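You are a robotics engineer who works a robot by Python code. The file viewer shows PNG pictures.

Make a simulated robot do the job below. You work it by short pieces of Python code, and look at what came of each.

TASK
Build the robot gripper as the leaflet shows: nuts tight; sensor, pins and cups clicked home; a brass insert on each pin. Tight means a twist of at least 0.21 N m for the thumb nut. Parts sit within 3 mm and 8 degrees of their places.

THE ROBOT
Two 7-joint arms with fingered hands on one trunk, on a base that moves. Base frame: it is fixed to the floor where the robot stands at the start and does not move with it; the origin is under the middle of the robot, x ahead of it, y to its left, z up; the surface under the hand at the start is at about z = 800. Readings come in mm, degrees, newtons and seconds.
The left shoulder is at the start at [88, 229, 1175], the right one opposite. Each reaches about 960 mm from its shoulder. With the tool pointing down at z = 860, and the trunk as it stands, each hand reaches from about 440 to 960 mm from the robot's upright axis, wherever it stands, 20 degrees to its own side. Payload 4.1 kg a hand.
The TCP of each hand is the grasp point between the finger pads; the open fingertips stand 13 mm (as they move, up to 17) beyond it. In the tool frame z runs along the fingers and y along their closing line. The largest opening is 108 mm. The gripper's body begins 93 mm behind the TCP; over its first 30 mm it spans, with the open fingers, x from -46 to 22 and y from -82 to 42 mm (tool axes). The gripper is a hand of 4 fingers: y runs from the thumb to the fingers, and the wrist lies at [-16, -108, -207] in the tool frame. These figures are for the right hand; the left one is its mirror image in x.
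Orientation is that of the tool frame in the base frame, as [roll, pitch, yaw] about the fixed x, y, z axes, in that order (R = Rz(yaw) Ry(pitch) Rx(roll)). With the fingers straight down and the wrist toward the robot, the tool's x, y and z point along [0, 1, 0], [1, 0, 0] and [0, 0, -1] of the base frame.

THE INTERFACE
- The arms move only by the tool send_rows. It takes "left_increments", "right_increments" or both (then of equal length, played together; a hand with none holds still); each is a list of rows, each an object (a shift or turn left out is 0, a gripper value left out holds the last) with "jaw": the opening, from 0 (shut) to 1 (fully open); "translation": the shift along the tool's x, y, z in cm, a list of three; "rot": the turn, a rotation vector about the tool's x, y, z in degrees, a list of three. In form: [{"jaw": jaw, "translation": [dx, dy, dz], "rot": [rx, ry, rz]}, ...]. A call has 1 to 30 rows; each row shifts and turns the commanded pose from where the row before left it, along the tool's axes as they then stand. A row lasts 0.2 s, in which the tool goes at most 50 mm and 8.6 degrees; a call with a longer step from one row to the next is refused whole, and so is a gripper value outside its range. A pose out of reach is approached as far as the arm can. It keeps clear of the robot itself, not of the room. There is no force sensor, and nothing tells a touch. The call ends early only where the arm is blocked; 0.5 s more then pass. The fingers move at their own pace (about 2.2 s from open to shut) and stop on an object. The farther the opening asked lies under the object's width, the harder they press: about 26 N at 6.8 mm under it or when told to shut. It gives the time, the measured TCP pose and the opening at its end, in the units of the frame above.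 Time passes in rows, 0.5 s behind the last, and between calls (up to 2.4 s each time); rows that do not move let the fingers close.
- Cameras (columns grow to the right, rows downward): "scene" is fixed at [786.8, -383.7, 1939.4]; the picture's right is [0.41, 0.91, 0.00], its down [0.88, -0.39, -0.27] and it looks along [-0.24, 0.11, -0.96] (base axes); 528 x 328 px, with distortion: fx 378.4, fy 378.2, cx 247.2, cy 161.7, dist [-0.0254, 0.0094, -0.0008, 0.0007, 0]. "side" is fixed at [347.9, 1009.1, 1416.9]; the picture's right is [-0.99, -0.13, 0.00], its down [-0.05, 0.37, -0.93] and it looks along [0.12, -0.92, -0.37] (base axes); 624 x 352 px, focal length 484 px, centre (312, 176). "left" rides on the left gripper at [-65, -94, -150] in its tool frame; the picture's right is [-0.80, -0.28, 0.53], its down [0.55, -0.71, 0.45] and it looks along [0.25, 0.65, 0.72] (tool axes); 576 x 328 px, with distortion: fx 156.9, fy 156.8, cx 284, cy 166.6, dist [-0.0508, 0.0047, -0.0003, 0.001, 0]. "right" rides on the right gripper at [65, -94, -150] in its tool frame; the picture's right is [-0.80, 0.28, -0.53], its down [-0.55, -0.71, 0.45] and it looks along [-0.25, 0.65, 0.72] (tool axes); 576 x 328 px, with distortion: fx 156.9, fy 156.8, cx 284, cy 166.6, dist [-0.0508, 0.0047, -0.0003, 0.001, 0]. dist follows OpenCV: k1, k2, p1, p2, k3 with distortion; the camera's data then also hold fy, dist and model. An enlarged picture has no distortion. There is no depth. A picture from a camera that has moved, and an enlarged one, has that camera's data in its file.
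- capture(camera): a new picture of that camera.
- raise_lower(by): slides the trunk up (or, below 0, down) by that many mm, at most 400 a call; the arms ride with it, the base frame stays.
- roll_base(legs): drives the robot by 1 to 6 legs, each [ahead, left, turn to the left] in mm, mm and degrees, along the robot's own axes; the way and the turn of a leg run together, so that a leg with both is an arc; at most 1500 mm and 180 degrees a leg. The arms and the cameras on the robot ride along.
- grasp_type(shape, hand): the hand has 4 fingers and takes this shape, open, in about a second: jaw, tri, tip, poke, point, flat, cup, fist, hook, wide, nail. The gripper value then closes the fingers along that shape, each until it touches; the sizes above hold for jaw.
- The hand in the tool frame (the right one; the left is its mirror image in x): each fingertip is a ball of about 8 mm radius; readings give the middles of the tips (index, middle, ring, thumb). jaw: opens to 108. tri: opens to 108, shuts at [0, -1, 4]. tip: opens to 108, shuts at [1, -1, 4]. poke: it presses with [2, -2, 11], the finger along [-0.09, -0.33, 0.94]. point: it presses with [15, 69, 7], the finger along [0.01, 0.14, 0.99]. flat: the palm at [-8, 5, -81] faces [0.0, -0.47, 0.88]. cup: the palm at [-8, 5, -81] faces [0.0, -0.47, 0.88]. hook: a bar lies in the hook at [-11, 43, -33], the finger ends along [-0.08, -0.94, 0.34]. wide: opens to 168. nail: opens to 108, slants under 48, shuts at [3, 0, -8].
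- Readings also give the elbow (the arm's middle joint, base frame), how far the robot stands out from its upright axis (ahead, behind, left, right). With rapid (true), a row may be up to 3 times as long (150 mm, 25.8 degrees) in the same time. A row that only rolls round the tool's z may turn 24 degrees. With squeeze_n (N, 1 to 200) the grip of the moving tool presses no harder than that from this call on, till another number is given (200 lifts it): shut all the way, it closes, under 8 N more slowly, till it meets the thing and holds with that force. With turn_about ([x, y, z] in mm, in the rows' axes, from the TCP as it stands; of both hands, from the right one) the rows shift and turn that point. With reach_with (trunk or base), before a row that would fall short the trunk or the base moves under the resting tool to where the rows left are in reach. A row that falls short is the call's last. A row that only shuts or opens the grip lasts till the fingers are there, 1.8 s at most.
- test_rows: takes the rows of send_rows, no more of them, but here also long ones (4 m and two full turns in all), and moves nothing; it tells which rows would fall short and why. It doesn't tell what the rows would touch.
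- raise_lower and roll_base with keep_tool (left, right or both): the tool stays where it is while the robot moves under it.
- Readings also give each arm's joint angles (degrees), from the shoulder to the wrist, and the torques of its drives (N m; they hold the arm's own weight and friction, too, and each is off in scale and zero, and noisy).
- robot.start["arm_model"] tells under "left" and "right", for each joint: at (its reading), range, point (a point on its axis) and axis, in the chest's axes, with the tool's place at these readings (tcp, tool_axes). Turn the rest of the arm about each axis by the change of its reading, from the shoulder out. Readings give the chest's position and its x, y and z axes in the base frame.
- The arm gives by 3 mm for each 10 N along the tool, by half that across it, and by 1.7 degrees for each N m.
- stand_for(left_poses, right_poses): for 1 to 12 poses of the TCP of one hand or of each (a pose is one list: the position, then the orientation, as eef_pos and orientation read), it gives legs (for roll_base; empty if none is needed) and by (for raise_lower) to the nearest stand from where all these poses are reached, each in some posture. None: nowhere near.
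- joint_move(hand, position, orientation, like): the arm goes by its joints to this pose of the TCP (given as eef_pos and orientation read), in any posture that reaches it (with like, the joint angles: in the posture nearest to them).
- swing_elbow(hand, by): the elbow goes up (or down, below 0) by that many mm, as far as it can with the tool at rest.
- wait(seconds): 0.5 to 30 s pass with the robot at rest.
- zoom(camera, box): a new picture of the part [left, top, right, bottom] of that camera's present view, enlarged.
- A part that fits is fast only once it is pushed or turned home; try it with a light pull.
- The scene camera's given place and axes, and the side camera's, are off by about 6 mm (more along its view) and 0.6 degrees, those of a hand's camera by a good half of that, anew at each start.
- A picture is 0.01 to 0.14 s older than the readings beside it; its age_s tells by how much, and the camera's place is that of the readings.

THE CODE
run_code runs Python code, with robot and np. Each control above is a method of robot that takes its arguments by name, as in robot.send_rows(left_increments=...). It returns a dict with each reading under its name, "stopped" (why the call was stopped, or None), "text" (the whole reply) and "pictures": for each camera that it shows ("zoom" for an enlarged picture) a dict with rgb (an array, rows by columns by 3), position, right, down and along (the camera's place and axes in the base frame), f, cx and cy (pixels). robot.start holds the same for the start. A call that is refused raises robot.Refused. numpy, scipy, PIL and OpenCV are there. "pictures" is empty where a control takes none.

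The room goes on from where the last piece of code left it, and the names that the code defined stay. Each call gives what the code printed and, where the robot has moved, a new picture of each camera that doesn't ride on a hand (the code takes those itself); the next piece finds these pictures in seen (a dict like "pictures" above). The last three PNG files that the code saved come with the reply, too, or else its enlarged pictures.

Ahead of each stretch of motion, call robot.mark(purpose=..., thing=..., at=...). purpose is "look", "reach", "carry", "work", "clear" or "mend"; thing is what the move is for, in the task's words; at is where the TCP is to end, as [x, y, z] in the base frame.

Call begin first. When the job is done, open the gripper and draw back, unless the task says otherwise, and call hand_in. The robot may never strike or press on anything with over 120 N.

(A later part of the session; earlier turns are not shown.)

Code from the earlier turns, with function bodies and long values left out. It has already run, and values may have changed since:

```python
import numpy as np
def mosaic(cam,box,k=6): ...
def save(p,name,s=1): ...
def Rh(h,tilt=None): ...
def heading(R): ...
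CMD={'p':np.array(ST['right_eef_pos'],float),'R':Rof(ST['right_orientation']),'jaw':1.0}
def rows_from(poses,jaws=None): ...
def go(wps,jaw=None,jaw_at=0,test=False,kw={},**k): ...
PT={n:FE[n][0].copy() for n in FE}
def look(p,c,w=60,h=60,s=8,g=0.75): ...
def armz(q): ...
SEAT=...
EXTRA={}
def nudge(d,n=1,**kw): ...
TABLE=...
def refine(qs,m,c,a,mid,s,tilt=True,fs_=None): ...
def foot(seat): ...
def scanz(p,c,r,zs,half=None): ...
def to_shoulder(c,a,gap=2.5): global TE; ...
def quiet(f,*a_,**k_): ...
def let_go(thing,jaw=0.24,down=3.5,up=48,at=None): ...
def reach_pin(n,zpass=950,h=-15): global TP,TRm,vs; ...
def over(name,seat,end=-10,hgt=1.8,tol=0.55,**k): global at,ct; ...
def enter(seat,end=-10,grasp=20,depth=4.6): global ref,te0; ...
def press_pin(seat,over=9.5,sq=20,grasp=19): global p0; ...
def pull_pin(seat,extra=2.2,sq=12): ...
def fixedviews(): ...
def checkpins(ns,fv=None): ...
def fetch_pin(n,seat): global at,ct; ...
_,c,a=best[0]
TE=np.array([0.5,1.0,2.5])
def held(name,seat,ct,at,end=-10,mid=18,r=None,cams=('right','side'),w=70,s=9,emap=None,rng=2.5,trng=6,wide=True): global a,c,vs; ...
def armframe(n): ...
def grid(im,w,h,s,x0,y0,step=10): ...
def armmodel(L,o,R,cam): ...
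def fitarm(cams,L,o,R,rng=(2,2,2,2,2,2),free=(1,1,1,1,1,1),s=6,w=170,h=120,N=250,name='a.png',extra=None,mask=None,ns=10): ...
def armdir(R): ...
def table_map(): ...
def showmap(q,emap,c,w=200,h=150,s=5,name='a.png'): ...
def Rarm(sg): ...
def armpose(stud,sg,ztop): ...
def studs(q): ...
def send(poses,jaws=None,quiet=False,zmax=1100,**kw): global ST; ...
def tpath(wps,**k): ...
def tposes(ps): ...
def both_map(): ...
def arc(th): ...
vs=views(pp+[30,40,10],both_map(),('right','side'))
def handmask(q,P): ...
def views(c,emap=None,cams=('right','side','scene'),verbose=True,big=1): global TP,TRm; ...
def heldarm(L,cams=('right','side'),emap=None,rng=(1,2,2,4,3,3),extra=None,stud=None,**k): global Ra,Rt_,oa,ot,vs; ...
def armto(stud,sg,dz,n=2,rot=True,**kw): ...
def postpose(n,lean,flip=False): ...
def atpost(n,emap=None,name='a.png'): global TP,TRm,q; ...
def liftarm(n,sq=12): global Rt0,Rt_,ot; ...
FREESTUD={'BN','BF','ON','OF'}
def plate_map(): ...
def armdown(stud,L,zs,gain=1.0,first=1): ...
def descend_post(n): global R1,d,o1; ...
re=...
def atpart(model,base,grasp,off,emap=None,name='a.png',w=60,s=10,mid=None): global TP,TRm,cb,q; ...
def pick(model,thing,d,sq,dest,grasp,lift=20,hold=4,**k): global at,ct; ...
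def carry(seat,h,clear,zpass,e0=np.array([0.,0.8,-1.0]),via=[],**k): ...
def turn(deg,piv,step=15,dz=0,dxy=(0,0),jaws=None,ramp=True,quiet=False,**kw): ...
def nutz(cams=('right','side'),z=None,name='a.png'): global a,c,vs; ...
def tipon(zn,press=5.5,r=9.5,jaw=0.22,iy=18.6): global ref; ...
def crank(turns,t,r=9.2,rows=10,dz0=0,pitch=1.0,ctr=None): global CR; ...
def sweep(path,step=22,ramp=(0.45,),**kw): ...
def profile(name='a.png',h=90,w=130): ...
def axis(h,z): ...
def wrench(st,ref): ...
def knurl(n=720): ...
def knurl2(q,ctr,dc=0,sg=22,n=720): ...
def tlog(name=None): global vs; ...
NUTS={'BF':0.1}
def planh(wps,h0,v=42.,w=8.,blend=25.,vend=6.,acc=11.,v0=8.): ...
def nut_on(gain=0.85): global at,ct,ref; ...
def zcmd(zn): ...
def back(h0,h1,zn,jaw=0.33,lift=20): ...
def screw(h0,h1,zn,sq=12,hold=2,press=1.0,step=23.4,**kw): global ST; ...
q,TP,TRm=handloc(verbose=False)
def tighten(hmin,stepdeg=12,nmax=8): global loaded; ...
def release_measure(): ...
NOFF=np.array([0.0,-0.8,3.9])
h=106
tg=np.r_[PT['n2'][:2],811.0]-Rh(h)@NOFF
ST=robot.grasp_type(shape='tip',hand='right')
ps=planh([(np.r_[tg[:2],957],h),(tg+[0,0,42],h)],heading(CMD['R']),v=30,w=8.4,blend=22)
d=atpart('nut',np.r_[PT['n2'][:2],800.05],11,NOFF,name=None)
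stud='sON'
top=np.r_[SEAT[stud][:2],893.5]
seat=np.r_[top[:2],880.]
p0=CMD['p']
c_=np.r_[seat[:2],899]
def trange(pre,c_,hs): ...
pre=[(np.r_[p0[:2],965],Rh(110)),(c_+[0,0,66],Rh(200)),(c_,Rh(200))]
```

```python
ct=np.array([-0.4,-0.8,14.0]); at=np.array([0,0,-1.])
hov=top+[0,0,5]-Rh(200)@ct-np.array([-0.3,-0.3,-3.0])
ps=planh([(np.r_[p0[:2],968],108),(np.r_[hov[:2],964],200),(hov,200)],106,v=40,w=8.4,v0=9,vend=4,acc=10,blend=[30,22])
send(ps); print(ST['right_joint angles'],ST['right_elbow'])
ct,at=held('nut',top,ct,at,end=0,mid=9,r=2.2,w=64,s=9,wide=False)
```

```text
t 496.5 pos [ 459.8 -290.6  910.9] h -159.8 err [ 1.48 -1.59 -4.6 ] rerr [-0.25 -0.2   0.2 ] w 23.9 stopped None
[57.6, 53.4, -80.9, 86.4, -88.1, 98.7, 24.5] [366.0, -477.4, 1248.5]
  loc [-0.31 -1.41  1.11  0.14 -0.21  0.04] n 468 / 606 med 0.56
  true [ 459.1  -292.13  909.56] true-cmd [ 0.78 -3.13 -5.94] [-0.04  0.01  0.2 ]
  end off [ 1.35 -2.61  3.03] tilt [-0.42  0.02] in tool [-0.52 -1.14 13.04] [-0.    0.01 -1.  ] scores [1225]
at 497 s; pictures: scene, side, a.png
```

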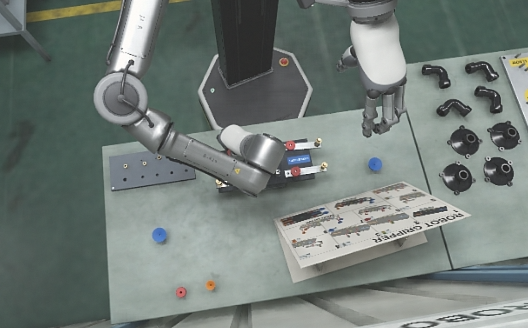

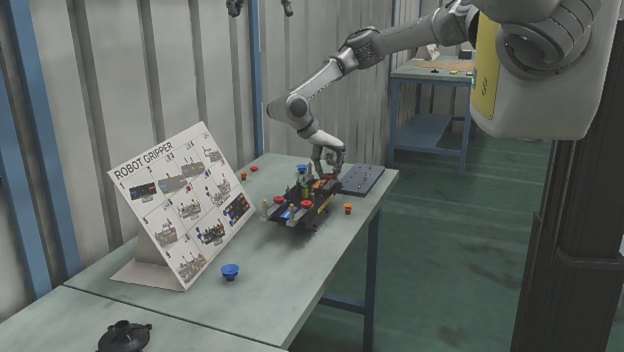

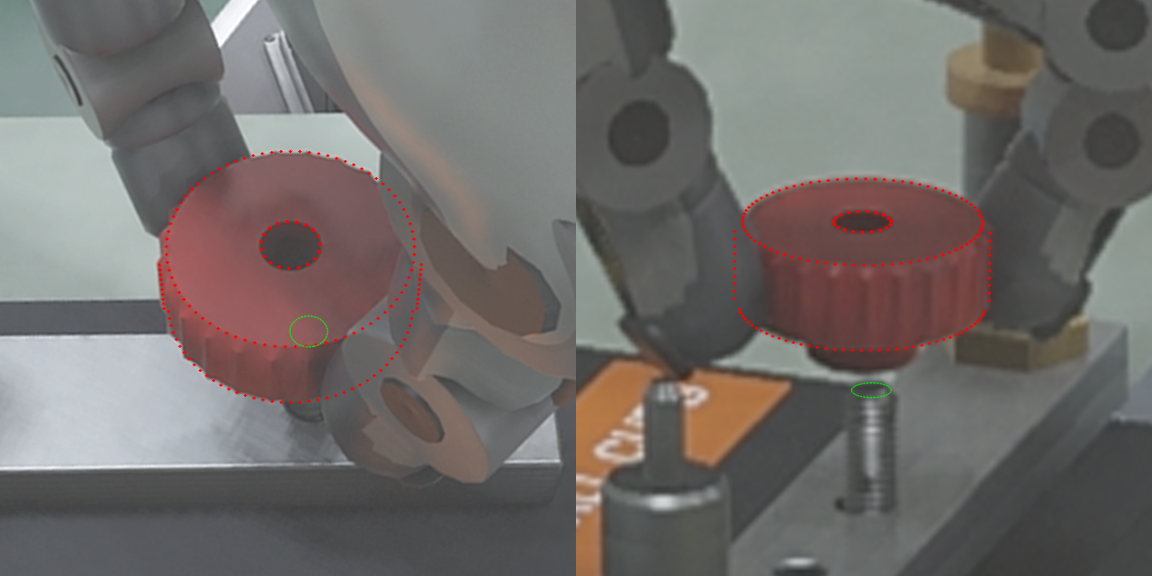

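```python
def resync():
    global TE
    CMD['p']=CMD['p']+TE; TE=TE*0
resync(); e=c-top; nudge([-e[0]*0.9,-e[1]*0.9,-0.5],n=2,quiet=True)
ct,at=held('nut',top,ct,at,end=0,mid=9,r=2.2,w=64,s=9,wide=False)
if np.hypot(*(c-top)[:2])<1.6: nut_on(0.7)
```

```text
loc [-0.92 -2.04  1.26  0.11 -0.12  0.06] n 476 / 604 med 0.55
  true [ 457.74 -288.61  909.29] true-cmd [-0.14  1.18  0.22] [-0.09 -0.    0.2 ]
  end off [-0.63  0.38  2.39] tilt [-1.84 -0.18] in tool [-0.24 -0.38 13.4 ] [-0.01  0.03 -1.  ] scores [1207]
  loc [-0.15 -0.91  1.2   0.06 -0.18  0.07] n 466 / 609 med 0.58
  true [ 457.62 -288.05  903.7 ] true-cmd [-0.71  2.01  0.53] [-0.08 -0.01  0.21]
  end off [-0.41  0.14 -3.1 ] tilt [-3.54  3.87] in tool [ 0.63 -0.41 13.3 ] [-0.08  0.04 -1.  ] scores [1180]
  F [-0.03 -0.04  0.43]
  loc [-0.2  -1.04  0.38  0.15 -0.02  0.09] n 456 / 593 med 0.58
  true [ 458.42 -288.9   897.22] true-cmd [-0.16  1.24  1.25] [-0.08 -0.07  0.16]
  end off [0.02 0.16 3.98] tilt [-0.11 -0.43] in tool [-0.32 -0.36 13.25] [ 0.01  0.   -1.  ] scores [1157]
  F [-0.99  0.41 -1.35]
at 499 s; pictures: scene, side, a.png
```

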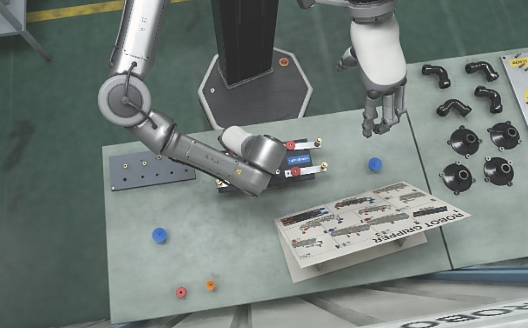

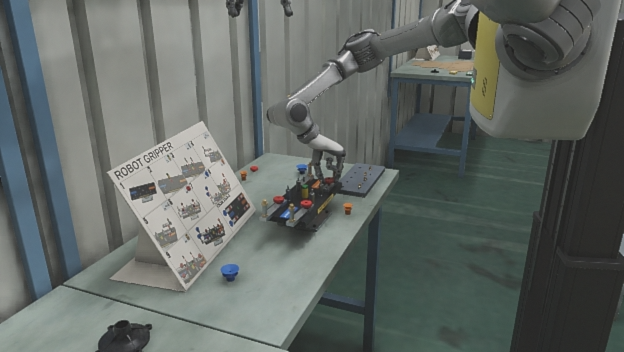

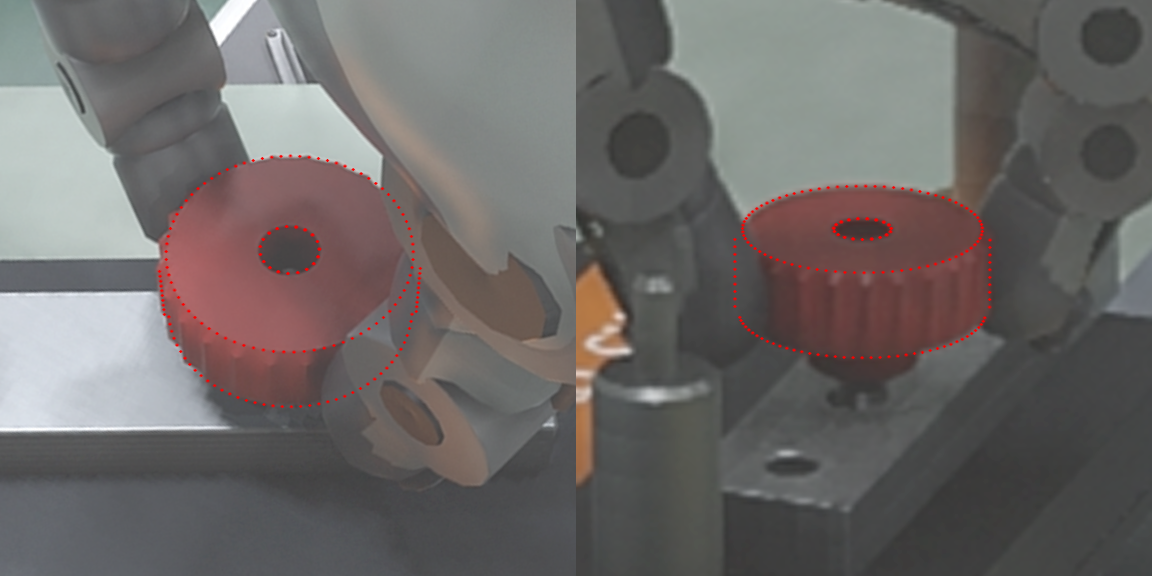

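```python
PIV=np.array([0.0,-1.0,0]); OFFH={400:(-0.3,-1.0),280:(0.3,-1.2),191:(0.3,-1.3),75:(-0.4,-2.2),-68:(-0.1,-1.5)}; TEZ=0.4
screw(200,-35,4.0,sq=0,press=2.2); t=nutz(z=883.8,name='b.png'); zn=c[2]-880; tot=235; print(ST['right_joint angles'],ST['right_elbow'])
```

```text
nut [ 0.18 -0.03  3.28] in tool [-0.28  0.15  2.03] h -35 TE [-0.43  2.53  0.86] tips [0.3, 19.2, 3.1] [-0.7, -19.2, 2.3] tq [-1.14, -0.74, -0.04]
[53.6, 64.1, -107.6, 132.8, 11.3, -87.7, 138.4] [311.7, -535.8, 1261.4]
at 503 s; pictures: scene, side, b.png
```

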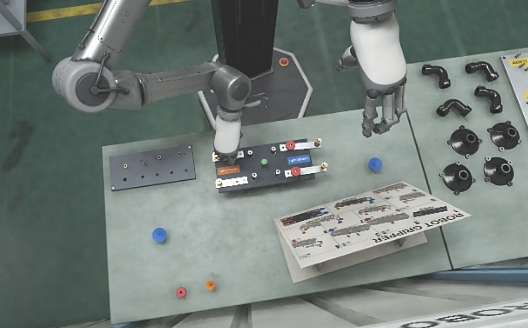

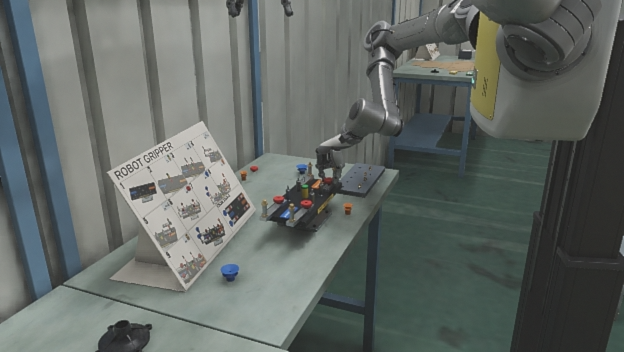

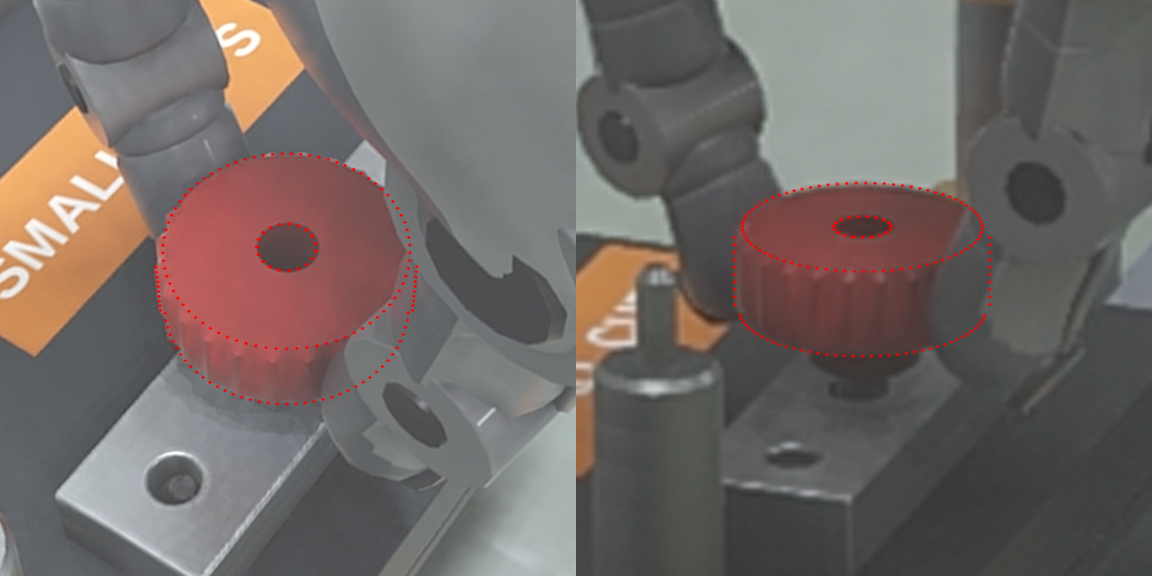

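```python
def recentre(h,z):
    """with the hand open round the nut: book the measured offset for this heading"""
    global TEZ
    t=nutz(z=z,name=None); dd=TRm@(t*[1,1,0]-PIV*[1,1,0])
    for k in OFFH: OFFH[k]=tuple(np.array(OFFH[k])+dd[:2]*(0.9 if abs(k-h)<60 else 0.5))
    TEZ=TE[2]; return t
OFFH[-68]=(0.2,-2.4); zn=3.3
for i in range(2):
    back(-35,375,zn,jaw=0.33,lift=26); t=recentre(375,880.5+zn); print('   q',ST['right_joint angles'])
    assert np.hypot(t[0],t[1]+1)<3.5
    if np.hypot(t[0],t[1]+1)>1.0: send([(axis(375,zcmd(zn))-Rh(375)@PIV,Rh(375))],quiet=True)
    screw(375,-35,zn,sq=10,press=0.5); tot+=410; t=nutz(z=880+zn-0.7); zn=c[2]-880; print(tot,ST['t'],ST['right_joint angles'])
    assert abs(t[0])<3
```

```text
nut [0.08 0.02 3.33] in tool [-1.43 -1.24  3.99] h 15 TE [0.1  2.52 0.72] tips [-0.2, 26.5, 4.0] [-2.1, -26.4, 3.2] tq [0.09, -0.22, 0.06]
   q [64.9, 74.4, -102.5, 125.0, -163.9, 43.6, -91.1]
right hand would fall short: row 19, 20 (row 19: joint 5, 7 at its end (1 is at the shoulder); short by 2.0 mm and 19.0 degrees; another posture of the arm reaches the last pose; with reach_with the robot looks for a place from which the rows are in reach)
right fingertips at the last pose, as now bent (base frame): [[475.0, -300.0, 891.0], [452.0, -295.0, 955.0], [440.0, -308.0, 964.0], [442.0, -278.0, 892.0]]
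Traceback (most recent call last):
  File "code207", line 13, in <module>
    screw(375,-35,zn,sq=10,press=0.5); tot+=410; t=nutz(z=880+zn-0.7); zn=c[2]-880; print(tot,ST['t'],ST['right_joint angles'])
    ~~~~~^^^^^^^^^^^^^^^^^^^^^^^^^^^^
  File "code194", line 14, in screw
    send([(axis(h0,zz(h0))-Rh(h0)@PIV,Rh(h0))]+sweep([(h,axis(h,zz(h))) for h in [h0]+[k for k in sorted(OFFH)[::-1] if h1<k<h0]+[h1]],step=step,ramp=(0.5,)),quiet=True,**kw)
    ~~~~^^^^^^^^^^^^^^^^^^^^^^^^^^^^^^^^^^^^^^^^^^^^^^^^^^^^^^^^^^^^^^^^^^^^^^^^^^^^^^^^^^^^^^^^^^^^^^^^^^^^^^^^^^^^^^^^^^^^^^^^^^^^^^^^^^^^^^^^^^^^^^^^^^^^^^^^^^^^^^^^^^^^^^
  File "code125", line 9, in send
    if not r['text'].startswith('every row is in reach'): print(r['text']); raise RuntimeError('not in reach')
                                                                            ^^^^^^^^^^^^^^^^^^^^^^^^^^^^^^^^^^
RuntimeError: not in reach
at 512 s; pictures: scene, side, 5901_zoom.png, 5904_zoom.png, 5905_zoom.png
```

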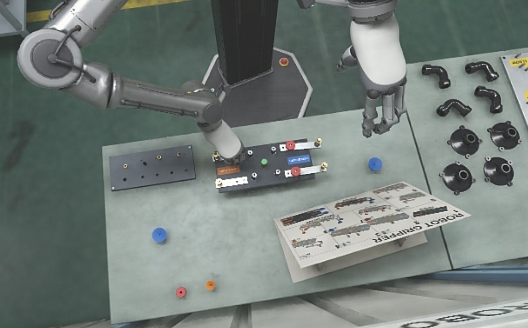

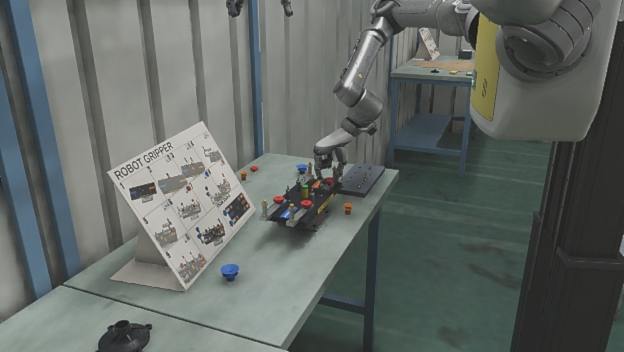

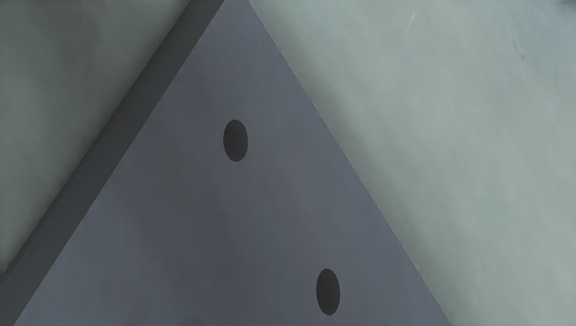

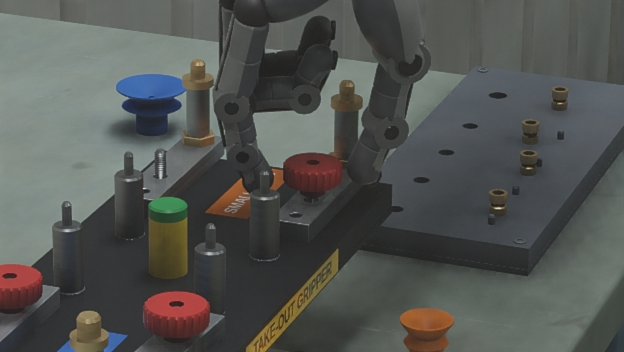

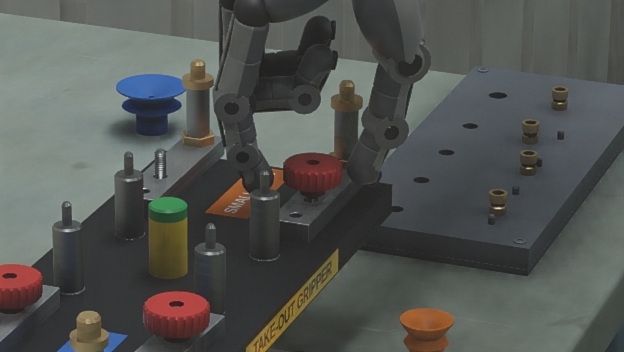

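```python
import inspect
c_=CMD['p'].copy()
trange([],c_,range(360,-70,-15))
print(ST['text'])
```

```text
   360 -> ('short at', -15) (row 26: joint 5, 7 at its end (1 is at the shoulder); short by 1.0 mm and 12.0 
t: 512.5
left_eef_pos: [598.3, -104.9, 1366.2]
left_orientation: [-180.0, -0.1, 90.1]
left_width: 107.5
left_shape: jaw
left_fingertips: [[-8.9, 60.9, 4.9], [10.1, 62.1, 4.1], [27.7, 61.8, 0.1], [7.2, -60.9, 1.9]]
left_joint angles: [123.4, 32.4, -86.8, 80.0, -89.1, 78.8, -105.3]
left_joint torques: [27.81, 6.92, 9.52, -5.14, 0.09, -0.22, 0.02]
left_elbow: [399.9, 235.1, 1593.4]
right_eef_pos: [460.2, -288.1, 897.9]
right_orientation: [179.8, 0.0, 105.3]
right_width: 23.0
right_shape: tip
right_fingertips: [[0.0, 18.5, 3.2], [-9.1, -3.8, -59.7], [-27.3, -6.7, -69.3], [-2.0, -20.9, 2.6]]
right_joint angles: [64.2, 75.2, -101.3, 125.3, -163.0, 43.4, -92.4]
right_joint torques: [14.23, 8.41, 5.41, 2.62, 0.1, -0.41, 0.04]
right_elbow: [293.4, -559.8, 1344.8]
right joints allow a turn about the tool's z of: [360.0, -90.0]
trunk travel left (down, up): [-850.0, 90.0]
robot x, y, heading: [-0.1, 2.1, 0.1]
stands out: [679.0, 289.0, 311.0, 646.0]
chest position: [6.5, -2.1, 1339.7]
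chest axes: [[1.0, 0.0, -0.0039], [0.0, 1.0, 0.002], [0.0039, -0.002, 1.0]]
at 512 s; pictures: scene, side
```

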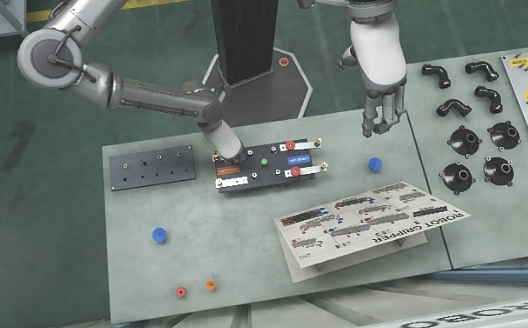

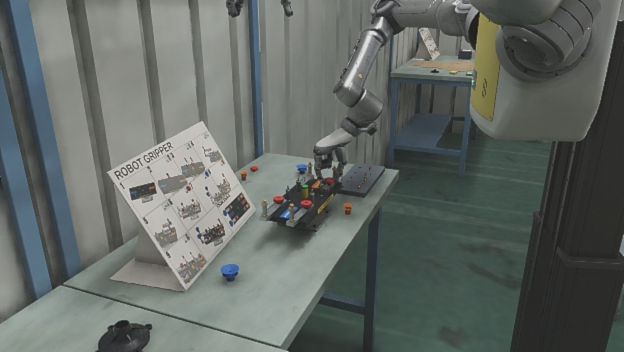

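```python
robot.mark(purpose="work",thing="thumb nut",at=[float(v) for v in np.r_[seat[:2],896]])
screw(375,0,zn,sq=0,press=0.5); tot+=375
t=nutz(z=882.3); print(ST['right_joint angles'],ST['right_elbow'])
```

```text
nut [0.09 0.03 2.29] in tool [ 0.6  -0.83  3.71] h 0 TE [-0.06  2.44  1.26] tips [0.7, 17.0, 4.5] [-1.3, -20.5, 3.1] tq [0.95, -0.74, -0.05]
[-8.4, 10.9, 14.1, 124.4, -160.1, 81.6, 172.4] [41.7, -319.2, 968.6]
at 517 s; pictures: scene, side, a.png
```

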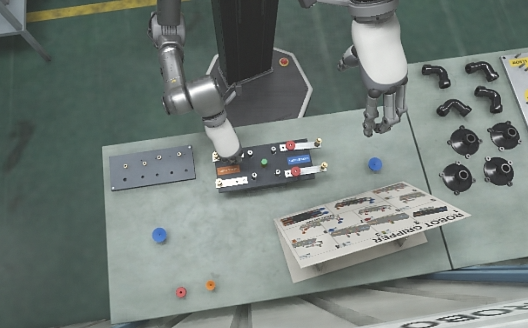

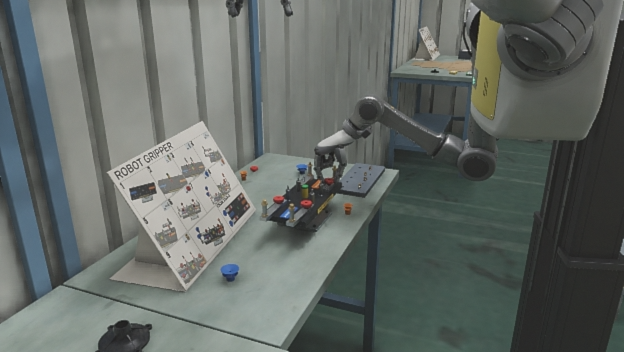

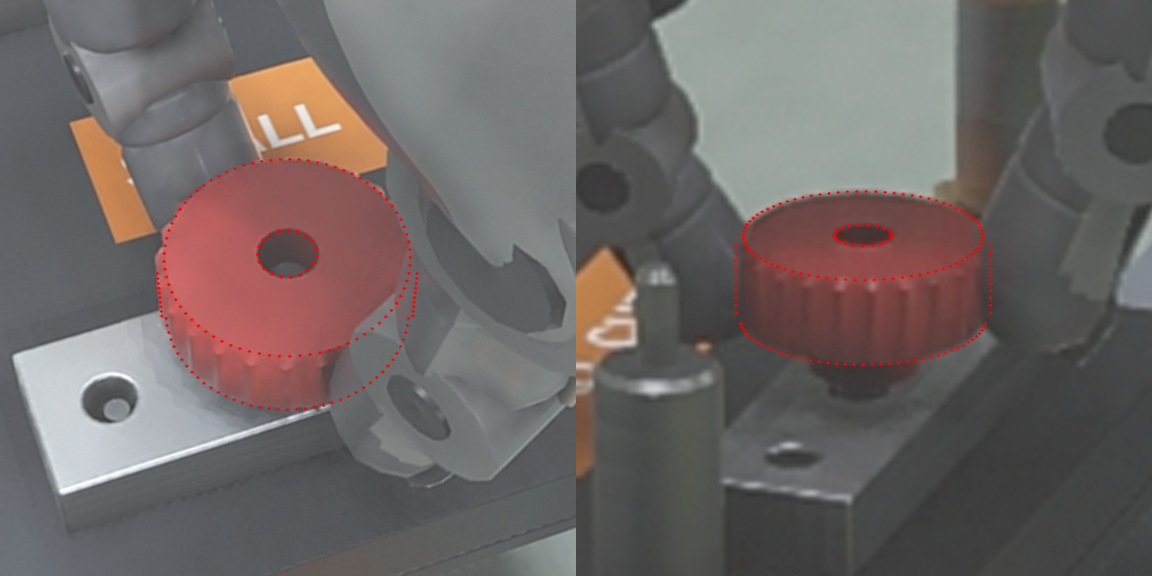

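```python
zn=2.29
back(0,402,zn,jaw=0.33,lift=26)
t=recentre(402,880+zn); print(ST['right_joint angles'],ST['right_elbow'])
trange([],CMD['p'].copy(),range(390,-70,-15))
```

```text
nut [-0.03  0.05  2.33] in tool [-0.17 -1.85  3.27] h 42 TE [0.65 3.04 0.34] tips [-0.5, 26.4, 3.3] [-1.3, -25.8, 3.3] tq [0.36, -0.67, 0.06]
[72.3, 75.7, -111.9, 116.6, -155.0, 16.2, -119.3] [300.1, -553.6, 1371.8]
Traceback (most recent call last):
  File "code211", line 4, in <module>
    trange([],CMD['p'].copy(),range(390,-70,-15))
    ~~~~~~^^^^^^^^^^^^^^^^^^^^^^^^^^^^^^^^^^^^^^^
  File "code203", line 9, in trange
    hs=list(hs); r=robot.test_rows(right_increments=rows_from(pre+[(c_,Rh(h)) for h in hs]))['text'].split('\n')[0]
                   ~~~~~~~~~~~~~~~^^^^^^^^^^^^^^^^^^^^^^^^^^^^^^^^^^^^^^^^^^^^^^^^^^^^^^^^^^
Refused: the rows must be a list of 1 to 30 entries
at 524 s; pictures: scene, side, 5963_zoom.png, 5966_zoom.png, 5967_zoom.png
```

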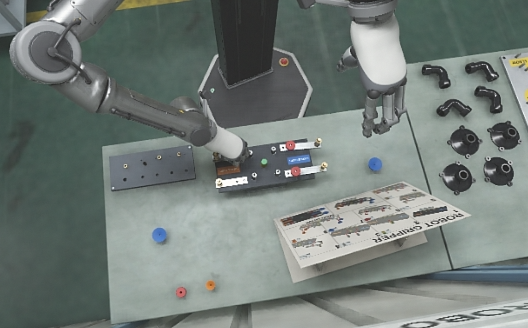

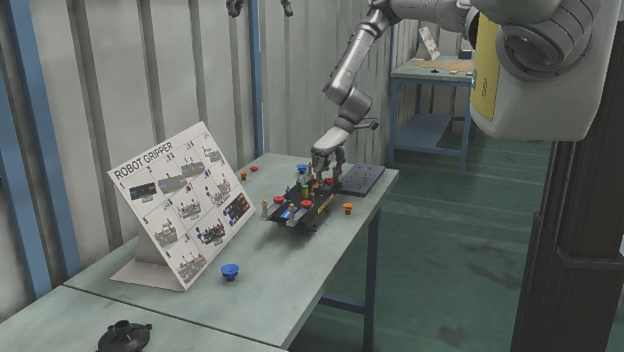

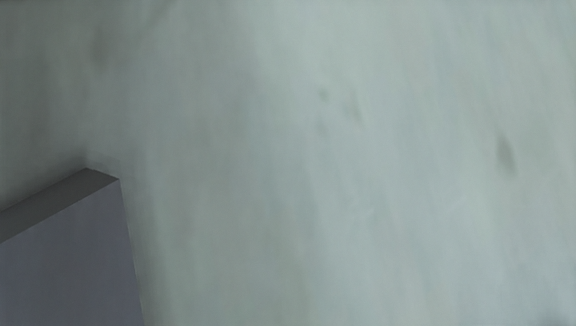

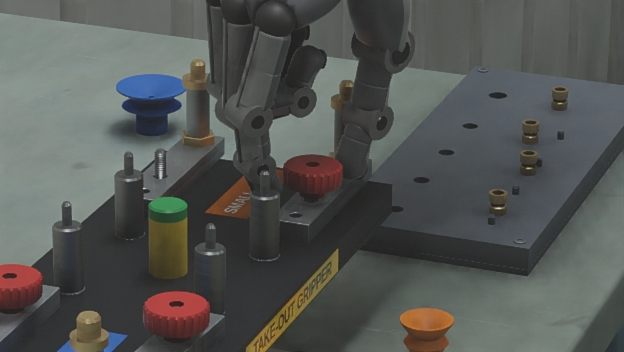

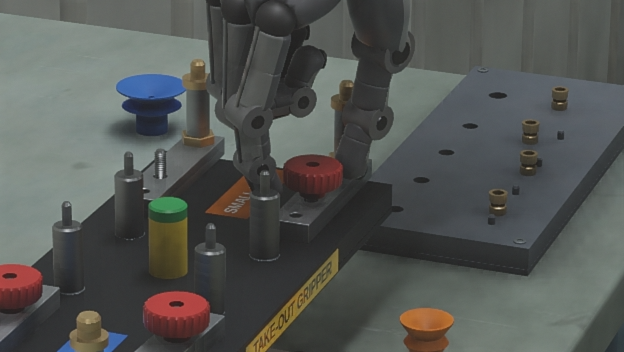

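```python
trange([],CMD['p'].copy(),range(380,-70,-20))
def stroke_end(h0,cands=(-35,-20,-8,0,10,25)):
    for h1 in cands:
        zz=lambda h:zcmd(max(0,zn-(h0-h)/360))-0.5
        ps=[(axis(h0,zz(h0))-Rh(h0)@PIV,Rh(h0))]+sweep([(h,axis(h,zz(h))) for h in [h0]+[k for k in sorted(OFFH)[::-1] if h1<k<h0]+[h1]],step=23.4,ramp=(0.5,))
        if robot.test_rows(right_increments=rows_from(ps))['text'].startswith('every row is in reach'): return h1
print(stroke_end(402))
```

```text
380 -> ('short at', -20) (row 21: joint 5, 7 at its end (1 is at the shoulder); short by 1.0 mm and 16.0 
0
at 524 s; pictures: scene, side
```

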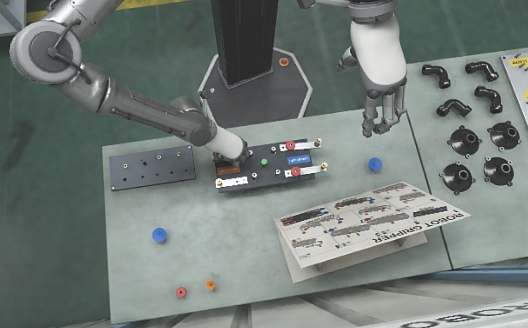

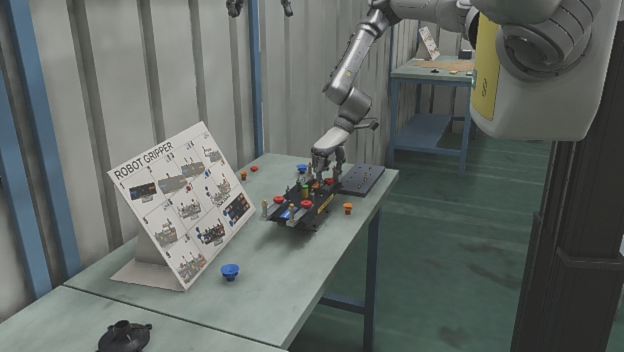

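```python
screw(402,0,zn,sq=10,press=0.5); tot+=402
t=nutz(z=881.2); zn=c[2]-880; print(tot,zn)
assert 0.8<zn<1.6 and abs(t[0])<3
back(0,404,zn,jaw=0.33,lift=26)
t=recentre(404,880+zn); print(ST['right_joint angles'],ST['right_elbow'])
print(stroke_end(404))
save(np.hstack([look(v,seat+[0,0,12],90,90,6)['rgb'] for v in vs]),'b.png')
```

```text
nut [0.1  0.04 1.23] in tool [ 0.39 -1.7   3.24] h 0 TE [1.07 2.99 0.44] tips [1.0, 17.5, 4.5] [-0.4, -20.5, 3.2] tq [0.93, -0.35, -0.06]
1012 1.2314303961734367
  nut [-0.12  0.1   1.28] in tool [ 0.13 -1.76  3.03] h 44 TE [ 1.15  3.47 -0.29] tips [0.2, 26.9, 3.8] [-2.3, -25.7, 2.2] tq [0.46, -0.68, 0.05]
[73.6, 75.4, -113.3, 115.7, -152.0, 14.4, -123.2] [303.6, -552.0, 1372.0]
0
at 538 s; pictures: scene, side, a.png, b.png
```

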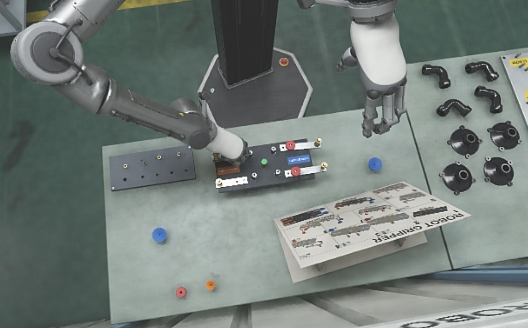

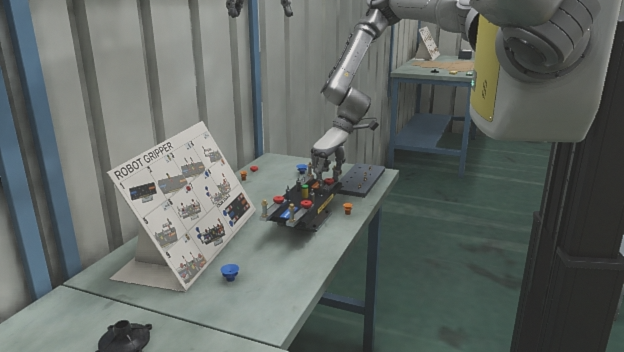

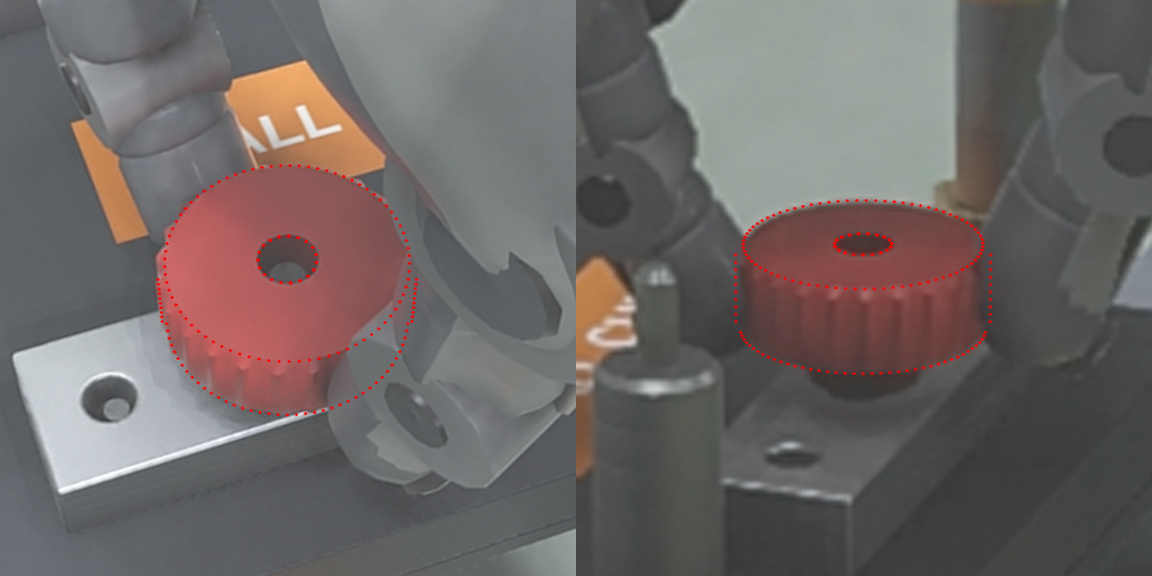

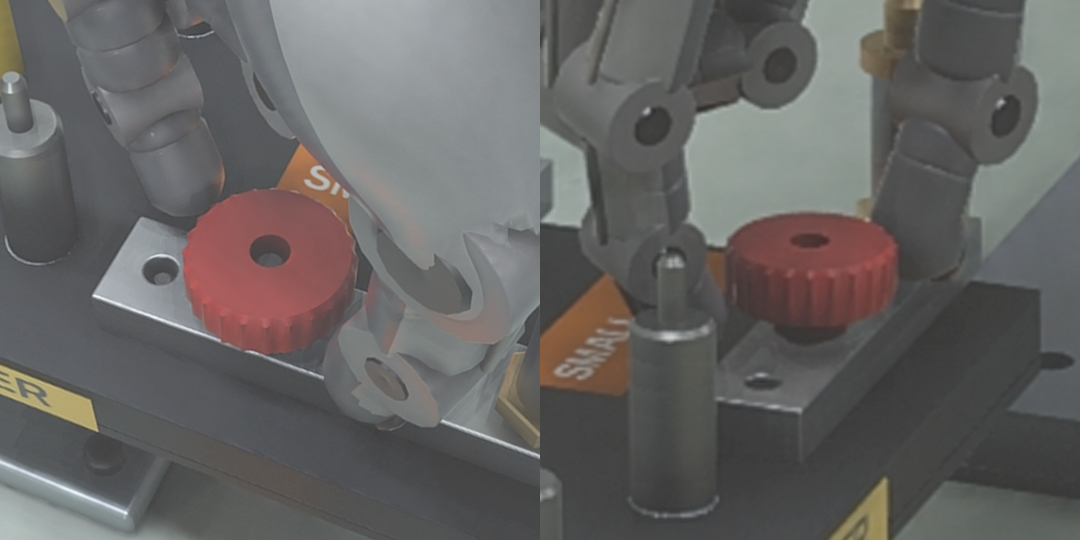

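```python
zn=1.25
screw(404,0,zn,sq=10,press=0.5); tot+=404
t=nutz(z=880.2); zn=c[2]-880; print(tot,zn)
print(ST['right_joint angles'],ST['right_elbow'])
print(TABLE)
```

```text
nut [0.01 0.15 0.21] in tool [ 0.42 -1.44  2.88] h 0 TE [ 1.04  3.3  -0.52] tips [1.4, 17.3, 3.7] [-0.5, -19.6, 2.2] tq [0.91, -0.45, -0.06]
1416 0.20828531237123116
[-8.7, 10.9, 14.1, 124.0, -159.7, 80.7, 172.2] [42.0, -318.5, 971.4]
{'n4': (array([ 753.51, -578.41,  816.06]), 3.2), 'b1r': (array([ 579.32, -577.05,  827.89]), 21.0), 'b2r': (array([645.11, 103.94, 827.92]), 21.0), 'o1r': (array([ 400.81, -269.59,  827.92]), 13.0), 'o2r': (array([ 769.28, -493.09,  827.91]), 13.0), 'L1a': (array([ 472.52, -575.1 ,  809.78]), 3.2), 'L1b': (array([ 483.26, -557.02,  809.79]), 3.6), 'L2a': (array([ 694.06, -555.47,  809.79]), 3.2), 'L2b': (array([ 694.95, -534.47,  809.79]), 3.6), 'S1a': (array([ 716.78, -387.81,  809.78]), 3.2), 'S1b': (array([ 698.87, -376.97,  809.78]), 3.6), 'S2a': (array([564.32, 165.33, 809.78]), 3.2), 'S2b': (array([563.81, 144.36, 809.77]), 3.6)}
at 545 s; pictures: scene, side, a.png
```

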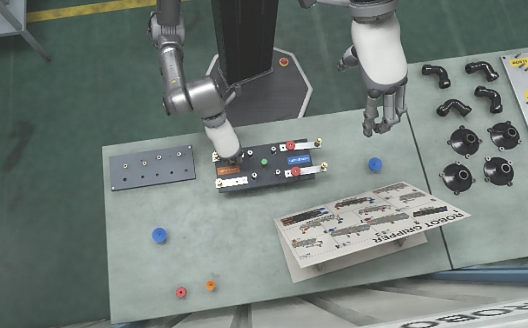

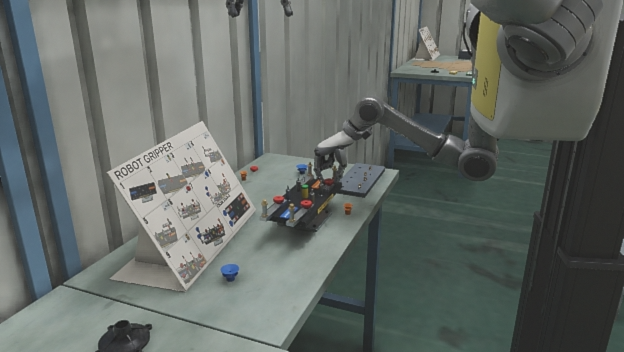

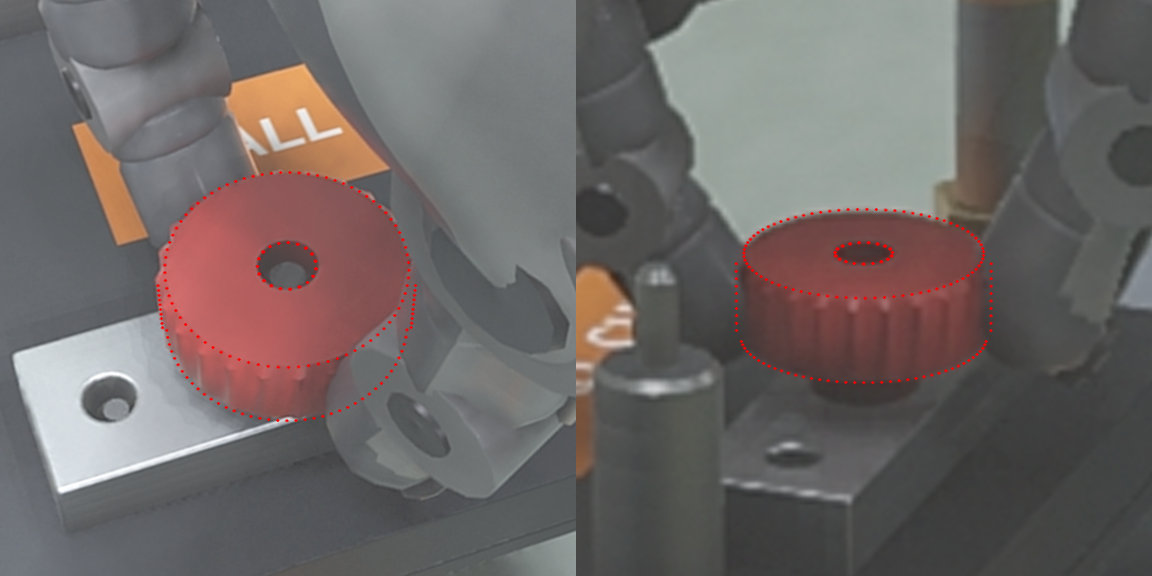

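```python
FREESTUD.discard('ON'); EXTRA['nON']=(np.r_[seat[:2],896.2],3.2); totON=tot
print(EXTRA.keys(),FREESTUD)
n4=np.r_[TABLE['n4'][0][:2],800.]
p0=CMD['p'].copy()
for h in (-25,-10,0,15,30):
    ps=[(p0+[0,0,70],CMD['R']),(np.r_[600,-430,965],Rh(h/2)),(n4+[0,0,100],Rh(h)),(n4+[0,0,50],Rh(h)),(n4+[0,0,30],Rh(h)),(n4+[0,0,15],Rh(h))]
    print(h,robot.test_rows(right_increments=rows_from(ps))['text'][:520],'\n')
```

```text
dict_keys(['nBF', 'nBN', 'nON']) {'OF'}
-25 right hand would fall short: row 6 (row 6: joint 5 at its end (1 is at the shoulder); short by 5.0 mm and 0.0 degrees; another posture of the arm reaches the last pose; with reach_with the robot looks for a place from which the rows are in reach)
right fingertips at the last pose, as now bent (base frame): [[773.0, -579.0, 811.0], [752.0, -581.0, 879.0], [742.0, -597.0, 886.0], [739.0, -566.0, 813.0]] 

-10 right hand would fall short: row 5, 6 (row 5: joint 5 at its end (1 is at the shoulder); short by 10.0 mm and 0.0 degrees; the last pose is in reach with the trunk moved by -150.0 mm; with reach_with the robot looks for a place from which the rows are in reach)
right fingertips at the last pose, as now bent (base frame): [[774.0, -575.0, 811.0], [754.0, -582.0, 879.0], [748.0, -600.0, 886.0], [737.0, -571.0, 813.0]] 

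0 right hand would fall short: row 4, 5, 6 (row 4: joint 5 at its end (1 is at the shoulder); short by 15.0 mm and 0.0 degrees; the last pose is in reach with the trunk moved by -50.0 mm; with reach_with the robot looks for a place from which the rows are in reach)
right fingertips at the last pose, as now bent (base frame): [[774.0, -572.0, 811.0], [755.0, -582.0, 879.0], [753.0, -601.0, 886.0], [737.0, -574.0, 813.0]] 

15 right hand would fall short: row 3, 4, 5, 6 (row 3: the arm is stretched; short by 10.0 mm and 0.0 degrees; the last pose is in reach with the trunk moved by -100.0 mm; with reach_with the robot looks for a place from which the rows are in reach)
right fingertips at the last pose, as now bent (base frame): [[773.0, -568.0, 811.0], [758.0, -582.0, 879.0], [761.0, -601.0, 886.0], [738.0, -580.0, 813.0]] 

30 right hand would fall short: row 3, 4, 5, 6 (row 3: joint 4 at its end (1 is at the shoulder); short by 31.0 mm and 2.0 degrees; the last pose is in reach with the trunk moved by -200.0 mm; with reach_with the robot looks for a place from which the rows are in reach)
right fingertips at the last pose, as now bent (base frame): [[771.0, -564.0, 811.0], [760.0, -582.0, 879.0], [768.0, -599.0, 886.0], [741.0, -584.0, 813.0]] 

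at 545 s; pictures: scene, side
```

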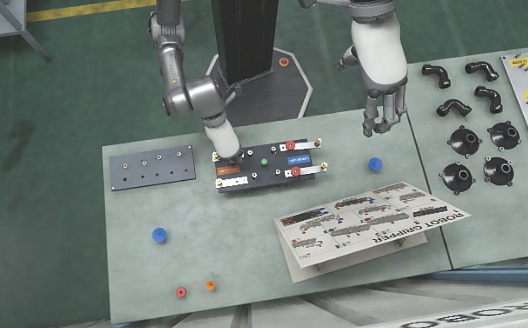

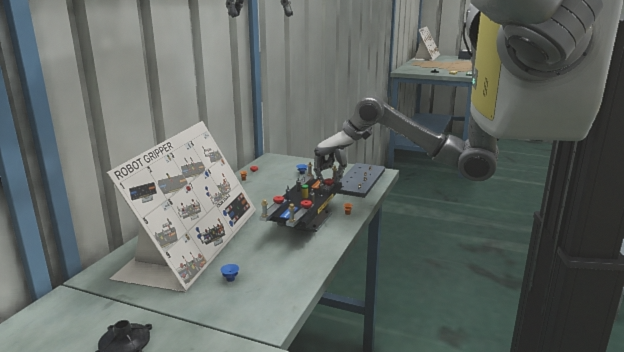

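```python
h=-25
robot.mark(purpose="reach",thing="thumb nut",at=[float(v) for v in n4+[0,0,15]])
p0=CMD['p'].copy(); hov=n4+[0,0,11]-Rh(h)@NOFF
ps=[(p0+[0,0,0.6],CMD['R']),(p0+[0,0,2],CMD['R'])]+planh([(np.r_[p0[:2],962],0),(np.r_[600,-435,965],-14),(np.r_[hov[:2],925],h)],0,v=48,blend=[25,60],vend=10,v0=8)
js=[0.33]+[None]*(len(ps)-1); js[8]=0.38
send(ps,js)
ST=robot.raise_lower(by=-80); print(ST['right_eef_pos'],ST['chest position'],ST['right_joint angles'],ST['stopped'])
CMD['p']=CMD['p']+[0,0,-80]
d=atpart('nut',n4,11,NOFF); print(TE)
```

```text
right hand would fall short: row 12 (row 12: joint 5, 7 at its end (1 is at the shoulder); short by 10.0 mm and 2.0 degrees; another posture of the arm reaches the last pose; with reach_with the robot looks for a place from which the rows are in reach)
right fingertips at the last pose, as now bent (base frame): [[773.0, -580.0, 921.0], [752.0, -581.0, 989.0], [742.0, -597.0, 996.0], [739.0, -566.0, 923.0]]
Traceback (most recent call last):
  File "code216", line 6, in <module>
    send(ps,js)
    ~~~~^^^^^^^
  File "code125", line 9, in send
    if not r['text'].startswith('every row is in reach'): print(r['text']); raise RuntimeError('not in reach')
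                                                                            ^^^^^^^^^^^^^^^^^^^^^^^^^^^^^^^^^^
RuntimeError: not in reach
at 545 s; pictures: scene, side
```

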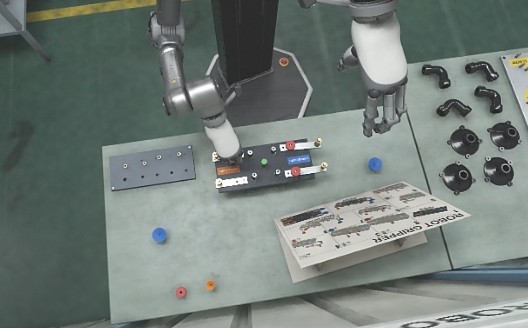

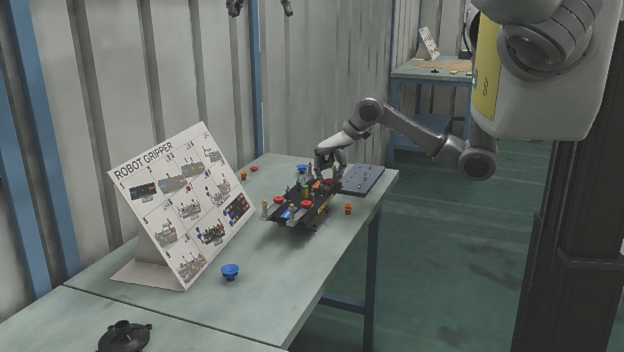

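```python
def tp(ps):
    k=np.linspace(0,len(ps)-1,min(30,len(ps))).round().astype(int)
    t=robot.test_rows(right_increments=rows_from([ps[i] for i in k]))['text'].split('\n')[0]; print(len(ps),t[:330])
    return t.startswith('every')
for h in (315,335,350,-10,-17):
    hov=n4+[0,0,11]-Rh(h)@NOFF
    ps=planh([(np.r_[p0[:2],962],0),(np.r_[600,-435,965],h*0.55),(np.r_[hov[:2],925],h),(np.r_[hov[:2],890],h)],0,v=48,w=19,blend=[25,60,10],vend=10,v0=8)
    print(h,end=' '); tp(ps)
```

```text
315 23 every row is in reach
335 24 every row is in reach
350 24 right hand would fall short: row 22, 23, 24 (row 22: joint 7 at its end (1 is at the shoulder); short by 10.0 mm and 7.0 degrees; another posture of the arm reaches the last pose; with reach_with the robot looks for a place from which the rows are in reach)
-10 15 every row is in reach
-17 15 every row is in reach
at 545 s; pictures: scene, side
```

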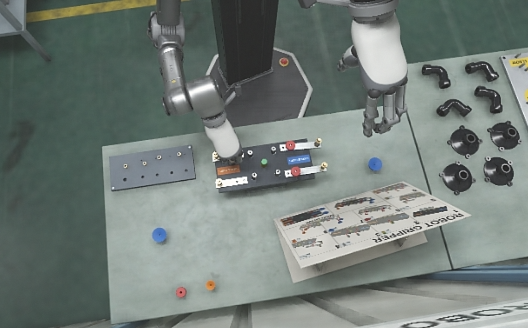

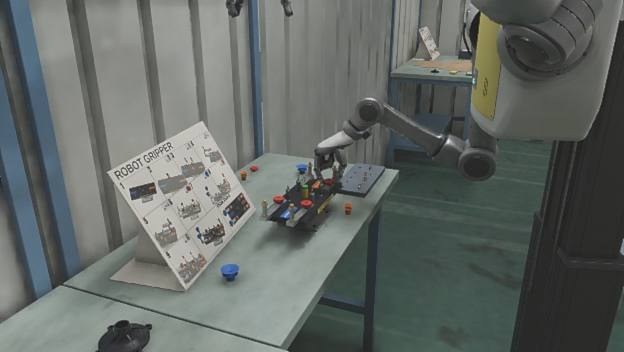

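```python
h=328; hov=n4+[0,0,11]-Rh(h)@NOFF
robot.mark(purpose="reach",thing="thumb nut",at=[float(v) for v in hov])
ps=[(p0+[0,0,0.6],CMD['R']),(p0+[0,0,2],CMD['R'])]+planh([(np.r_[p0[:2],962],0),(np.r_[600,-435,965],h*0.58),(np.r_[hov[:2],925],h)],0,v=48,w=19,blend=[25,60],vend=10,v0=8)
js=[0.33]+[None]*(len(ps)-1); js[8]=0.38
send(ps,js,rapid=True)
ST=robot.raise_lower(by=-80); print(ST['right_eef_pos'],ST['chest position'],ST['right_joint angles'],ST['stopped'])
CMD['p']=CMD['p']+[0,0,-80]
d=atpart('nut',n4,11,NOFF); print(TE)
```

```text
t 551.1 pos [ 757.3 -575.4  924.4] h -31.5 err [ 3.11  3.44 -0.6 ] rerr [-0.14 -0.03  0.5 ] w 40.6 stopped None
[759.0, -574.6, 845.4] [6.3, -2.5, 1263.8] [58.7, 59.3, -78.4, 39.9, -101.6, 34.8, -143.7] None
  loc [ 0.54 -0.24  1.33 -0.04  0.01 -0.08] n 71 / 72 med 0.17
  true [ 759.08 -575.26  846.1 ] true-cmd [4.89 3.58 1.1 ] [-0.03 -0.26  0.33]
  part shift [ 0.02 -0.04] to go [ -4.89  -3.61 -31.2 ] in tool [-5.7  -2.39 31.18]
[4.89 3.58 1.1 ]
at 553 s; pictures: scene, side, a.png
```

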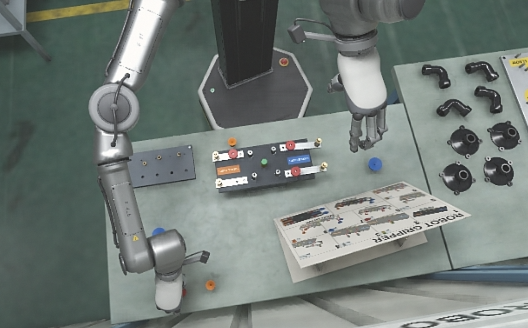

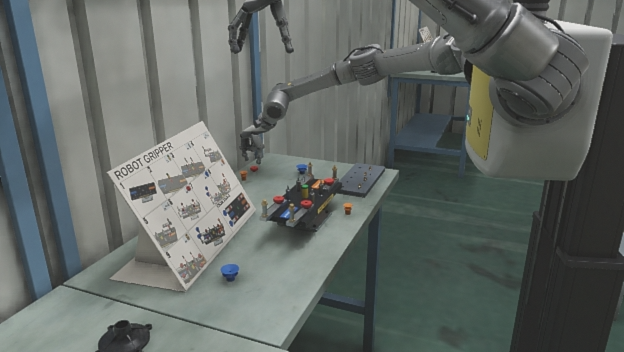

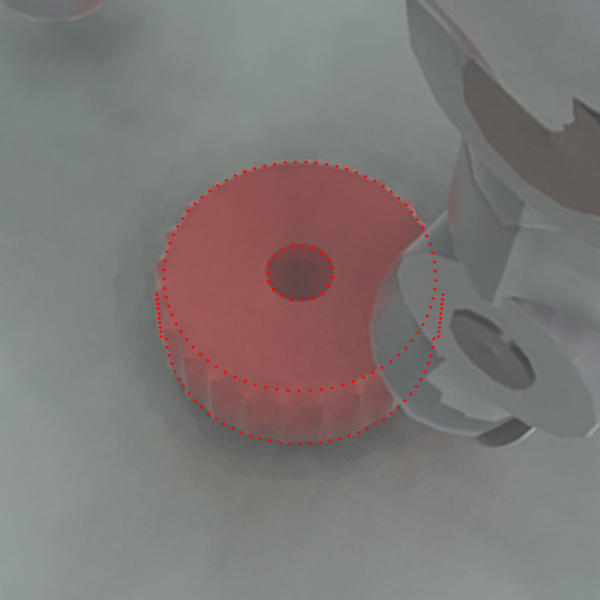

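```python
p0=CMD['p'].copy()
go([(p0+[d[0],d[1],-12],None),(p0+d+[0,0,0.3],None)],v=12,v0=5,acc=5,vend=3,blend=6)
d=atpart('nut',n4,11,NOFF); print(TE)
```

```text
t 554.5 pos [ 751.5 -578.7  813.3] h -31.6 err [ 2.2   3.75 -0.8 ] rerr [-0.07 -0.31  0.4 ] w 40.9 stopped None
  loc [-0.57  0.21 -0.65 -0.02  0.18 -0.07] n 72 / 72 med 0.22
  true [ 753.34 -578.76  814.04] true-cmd [ 4.04  3.69 -0.06] [ 0.03 -0.27  0.42]
  part shift [ 0.08 -0.12] to go [ 0.92 -0.2   0.86] in tool [ 0.31  0.89 -0.86]
[ 4.04  3.69 -0.06]
at 555 s; pictures: scene, side, a.png
```

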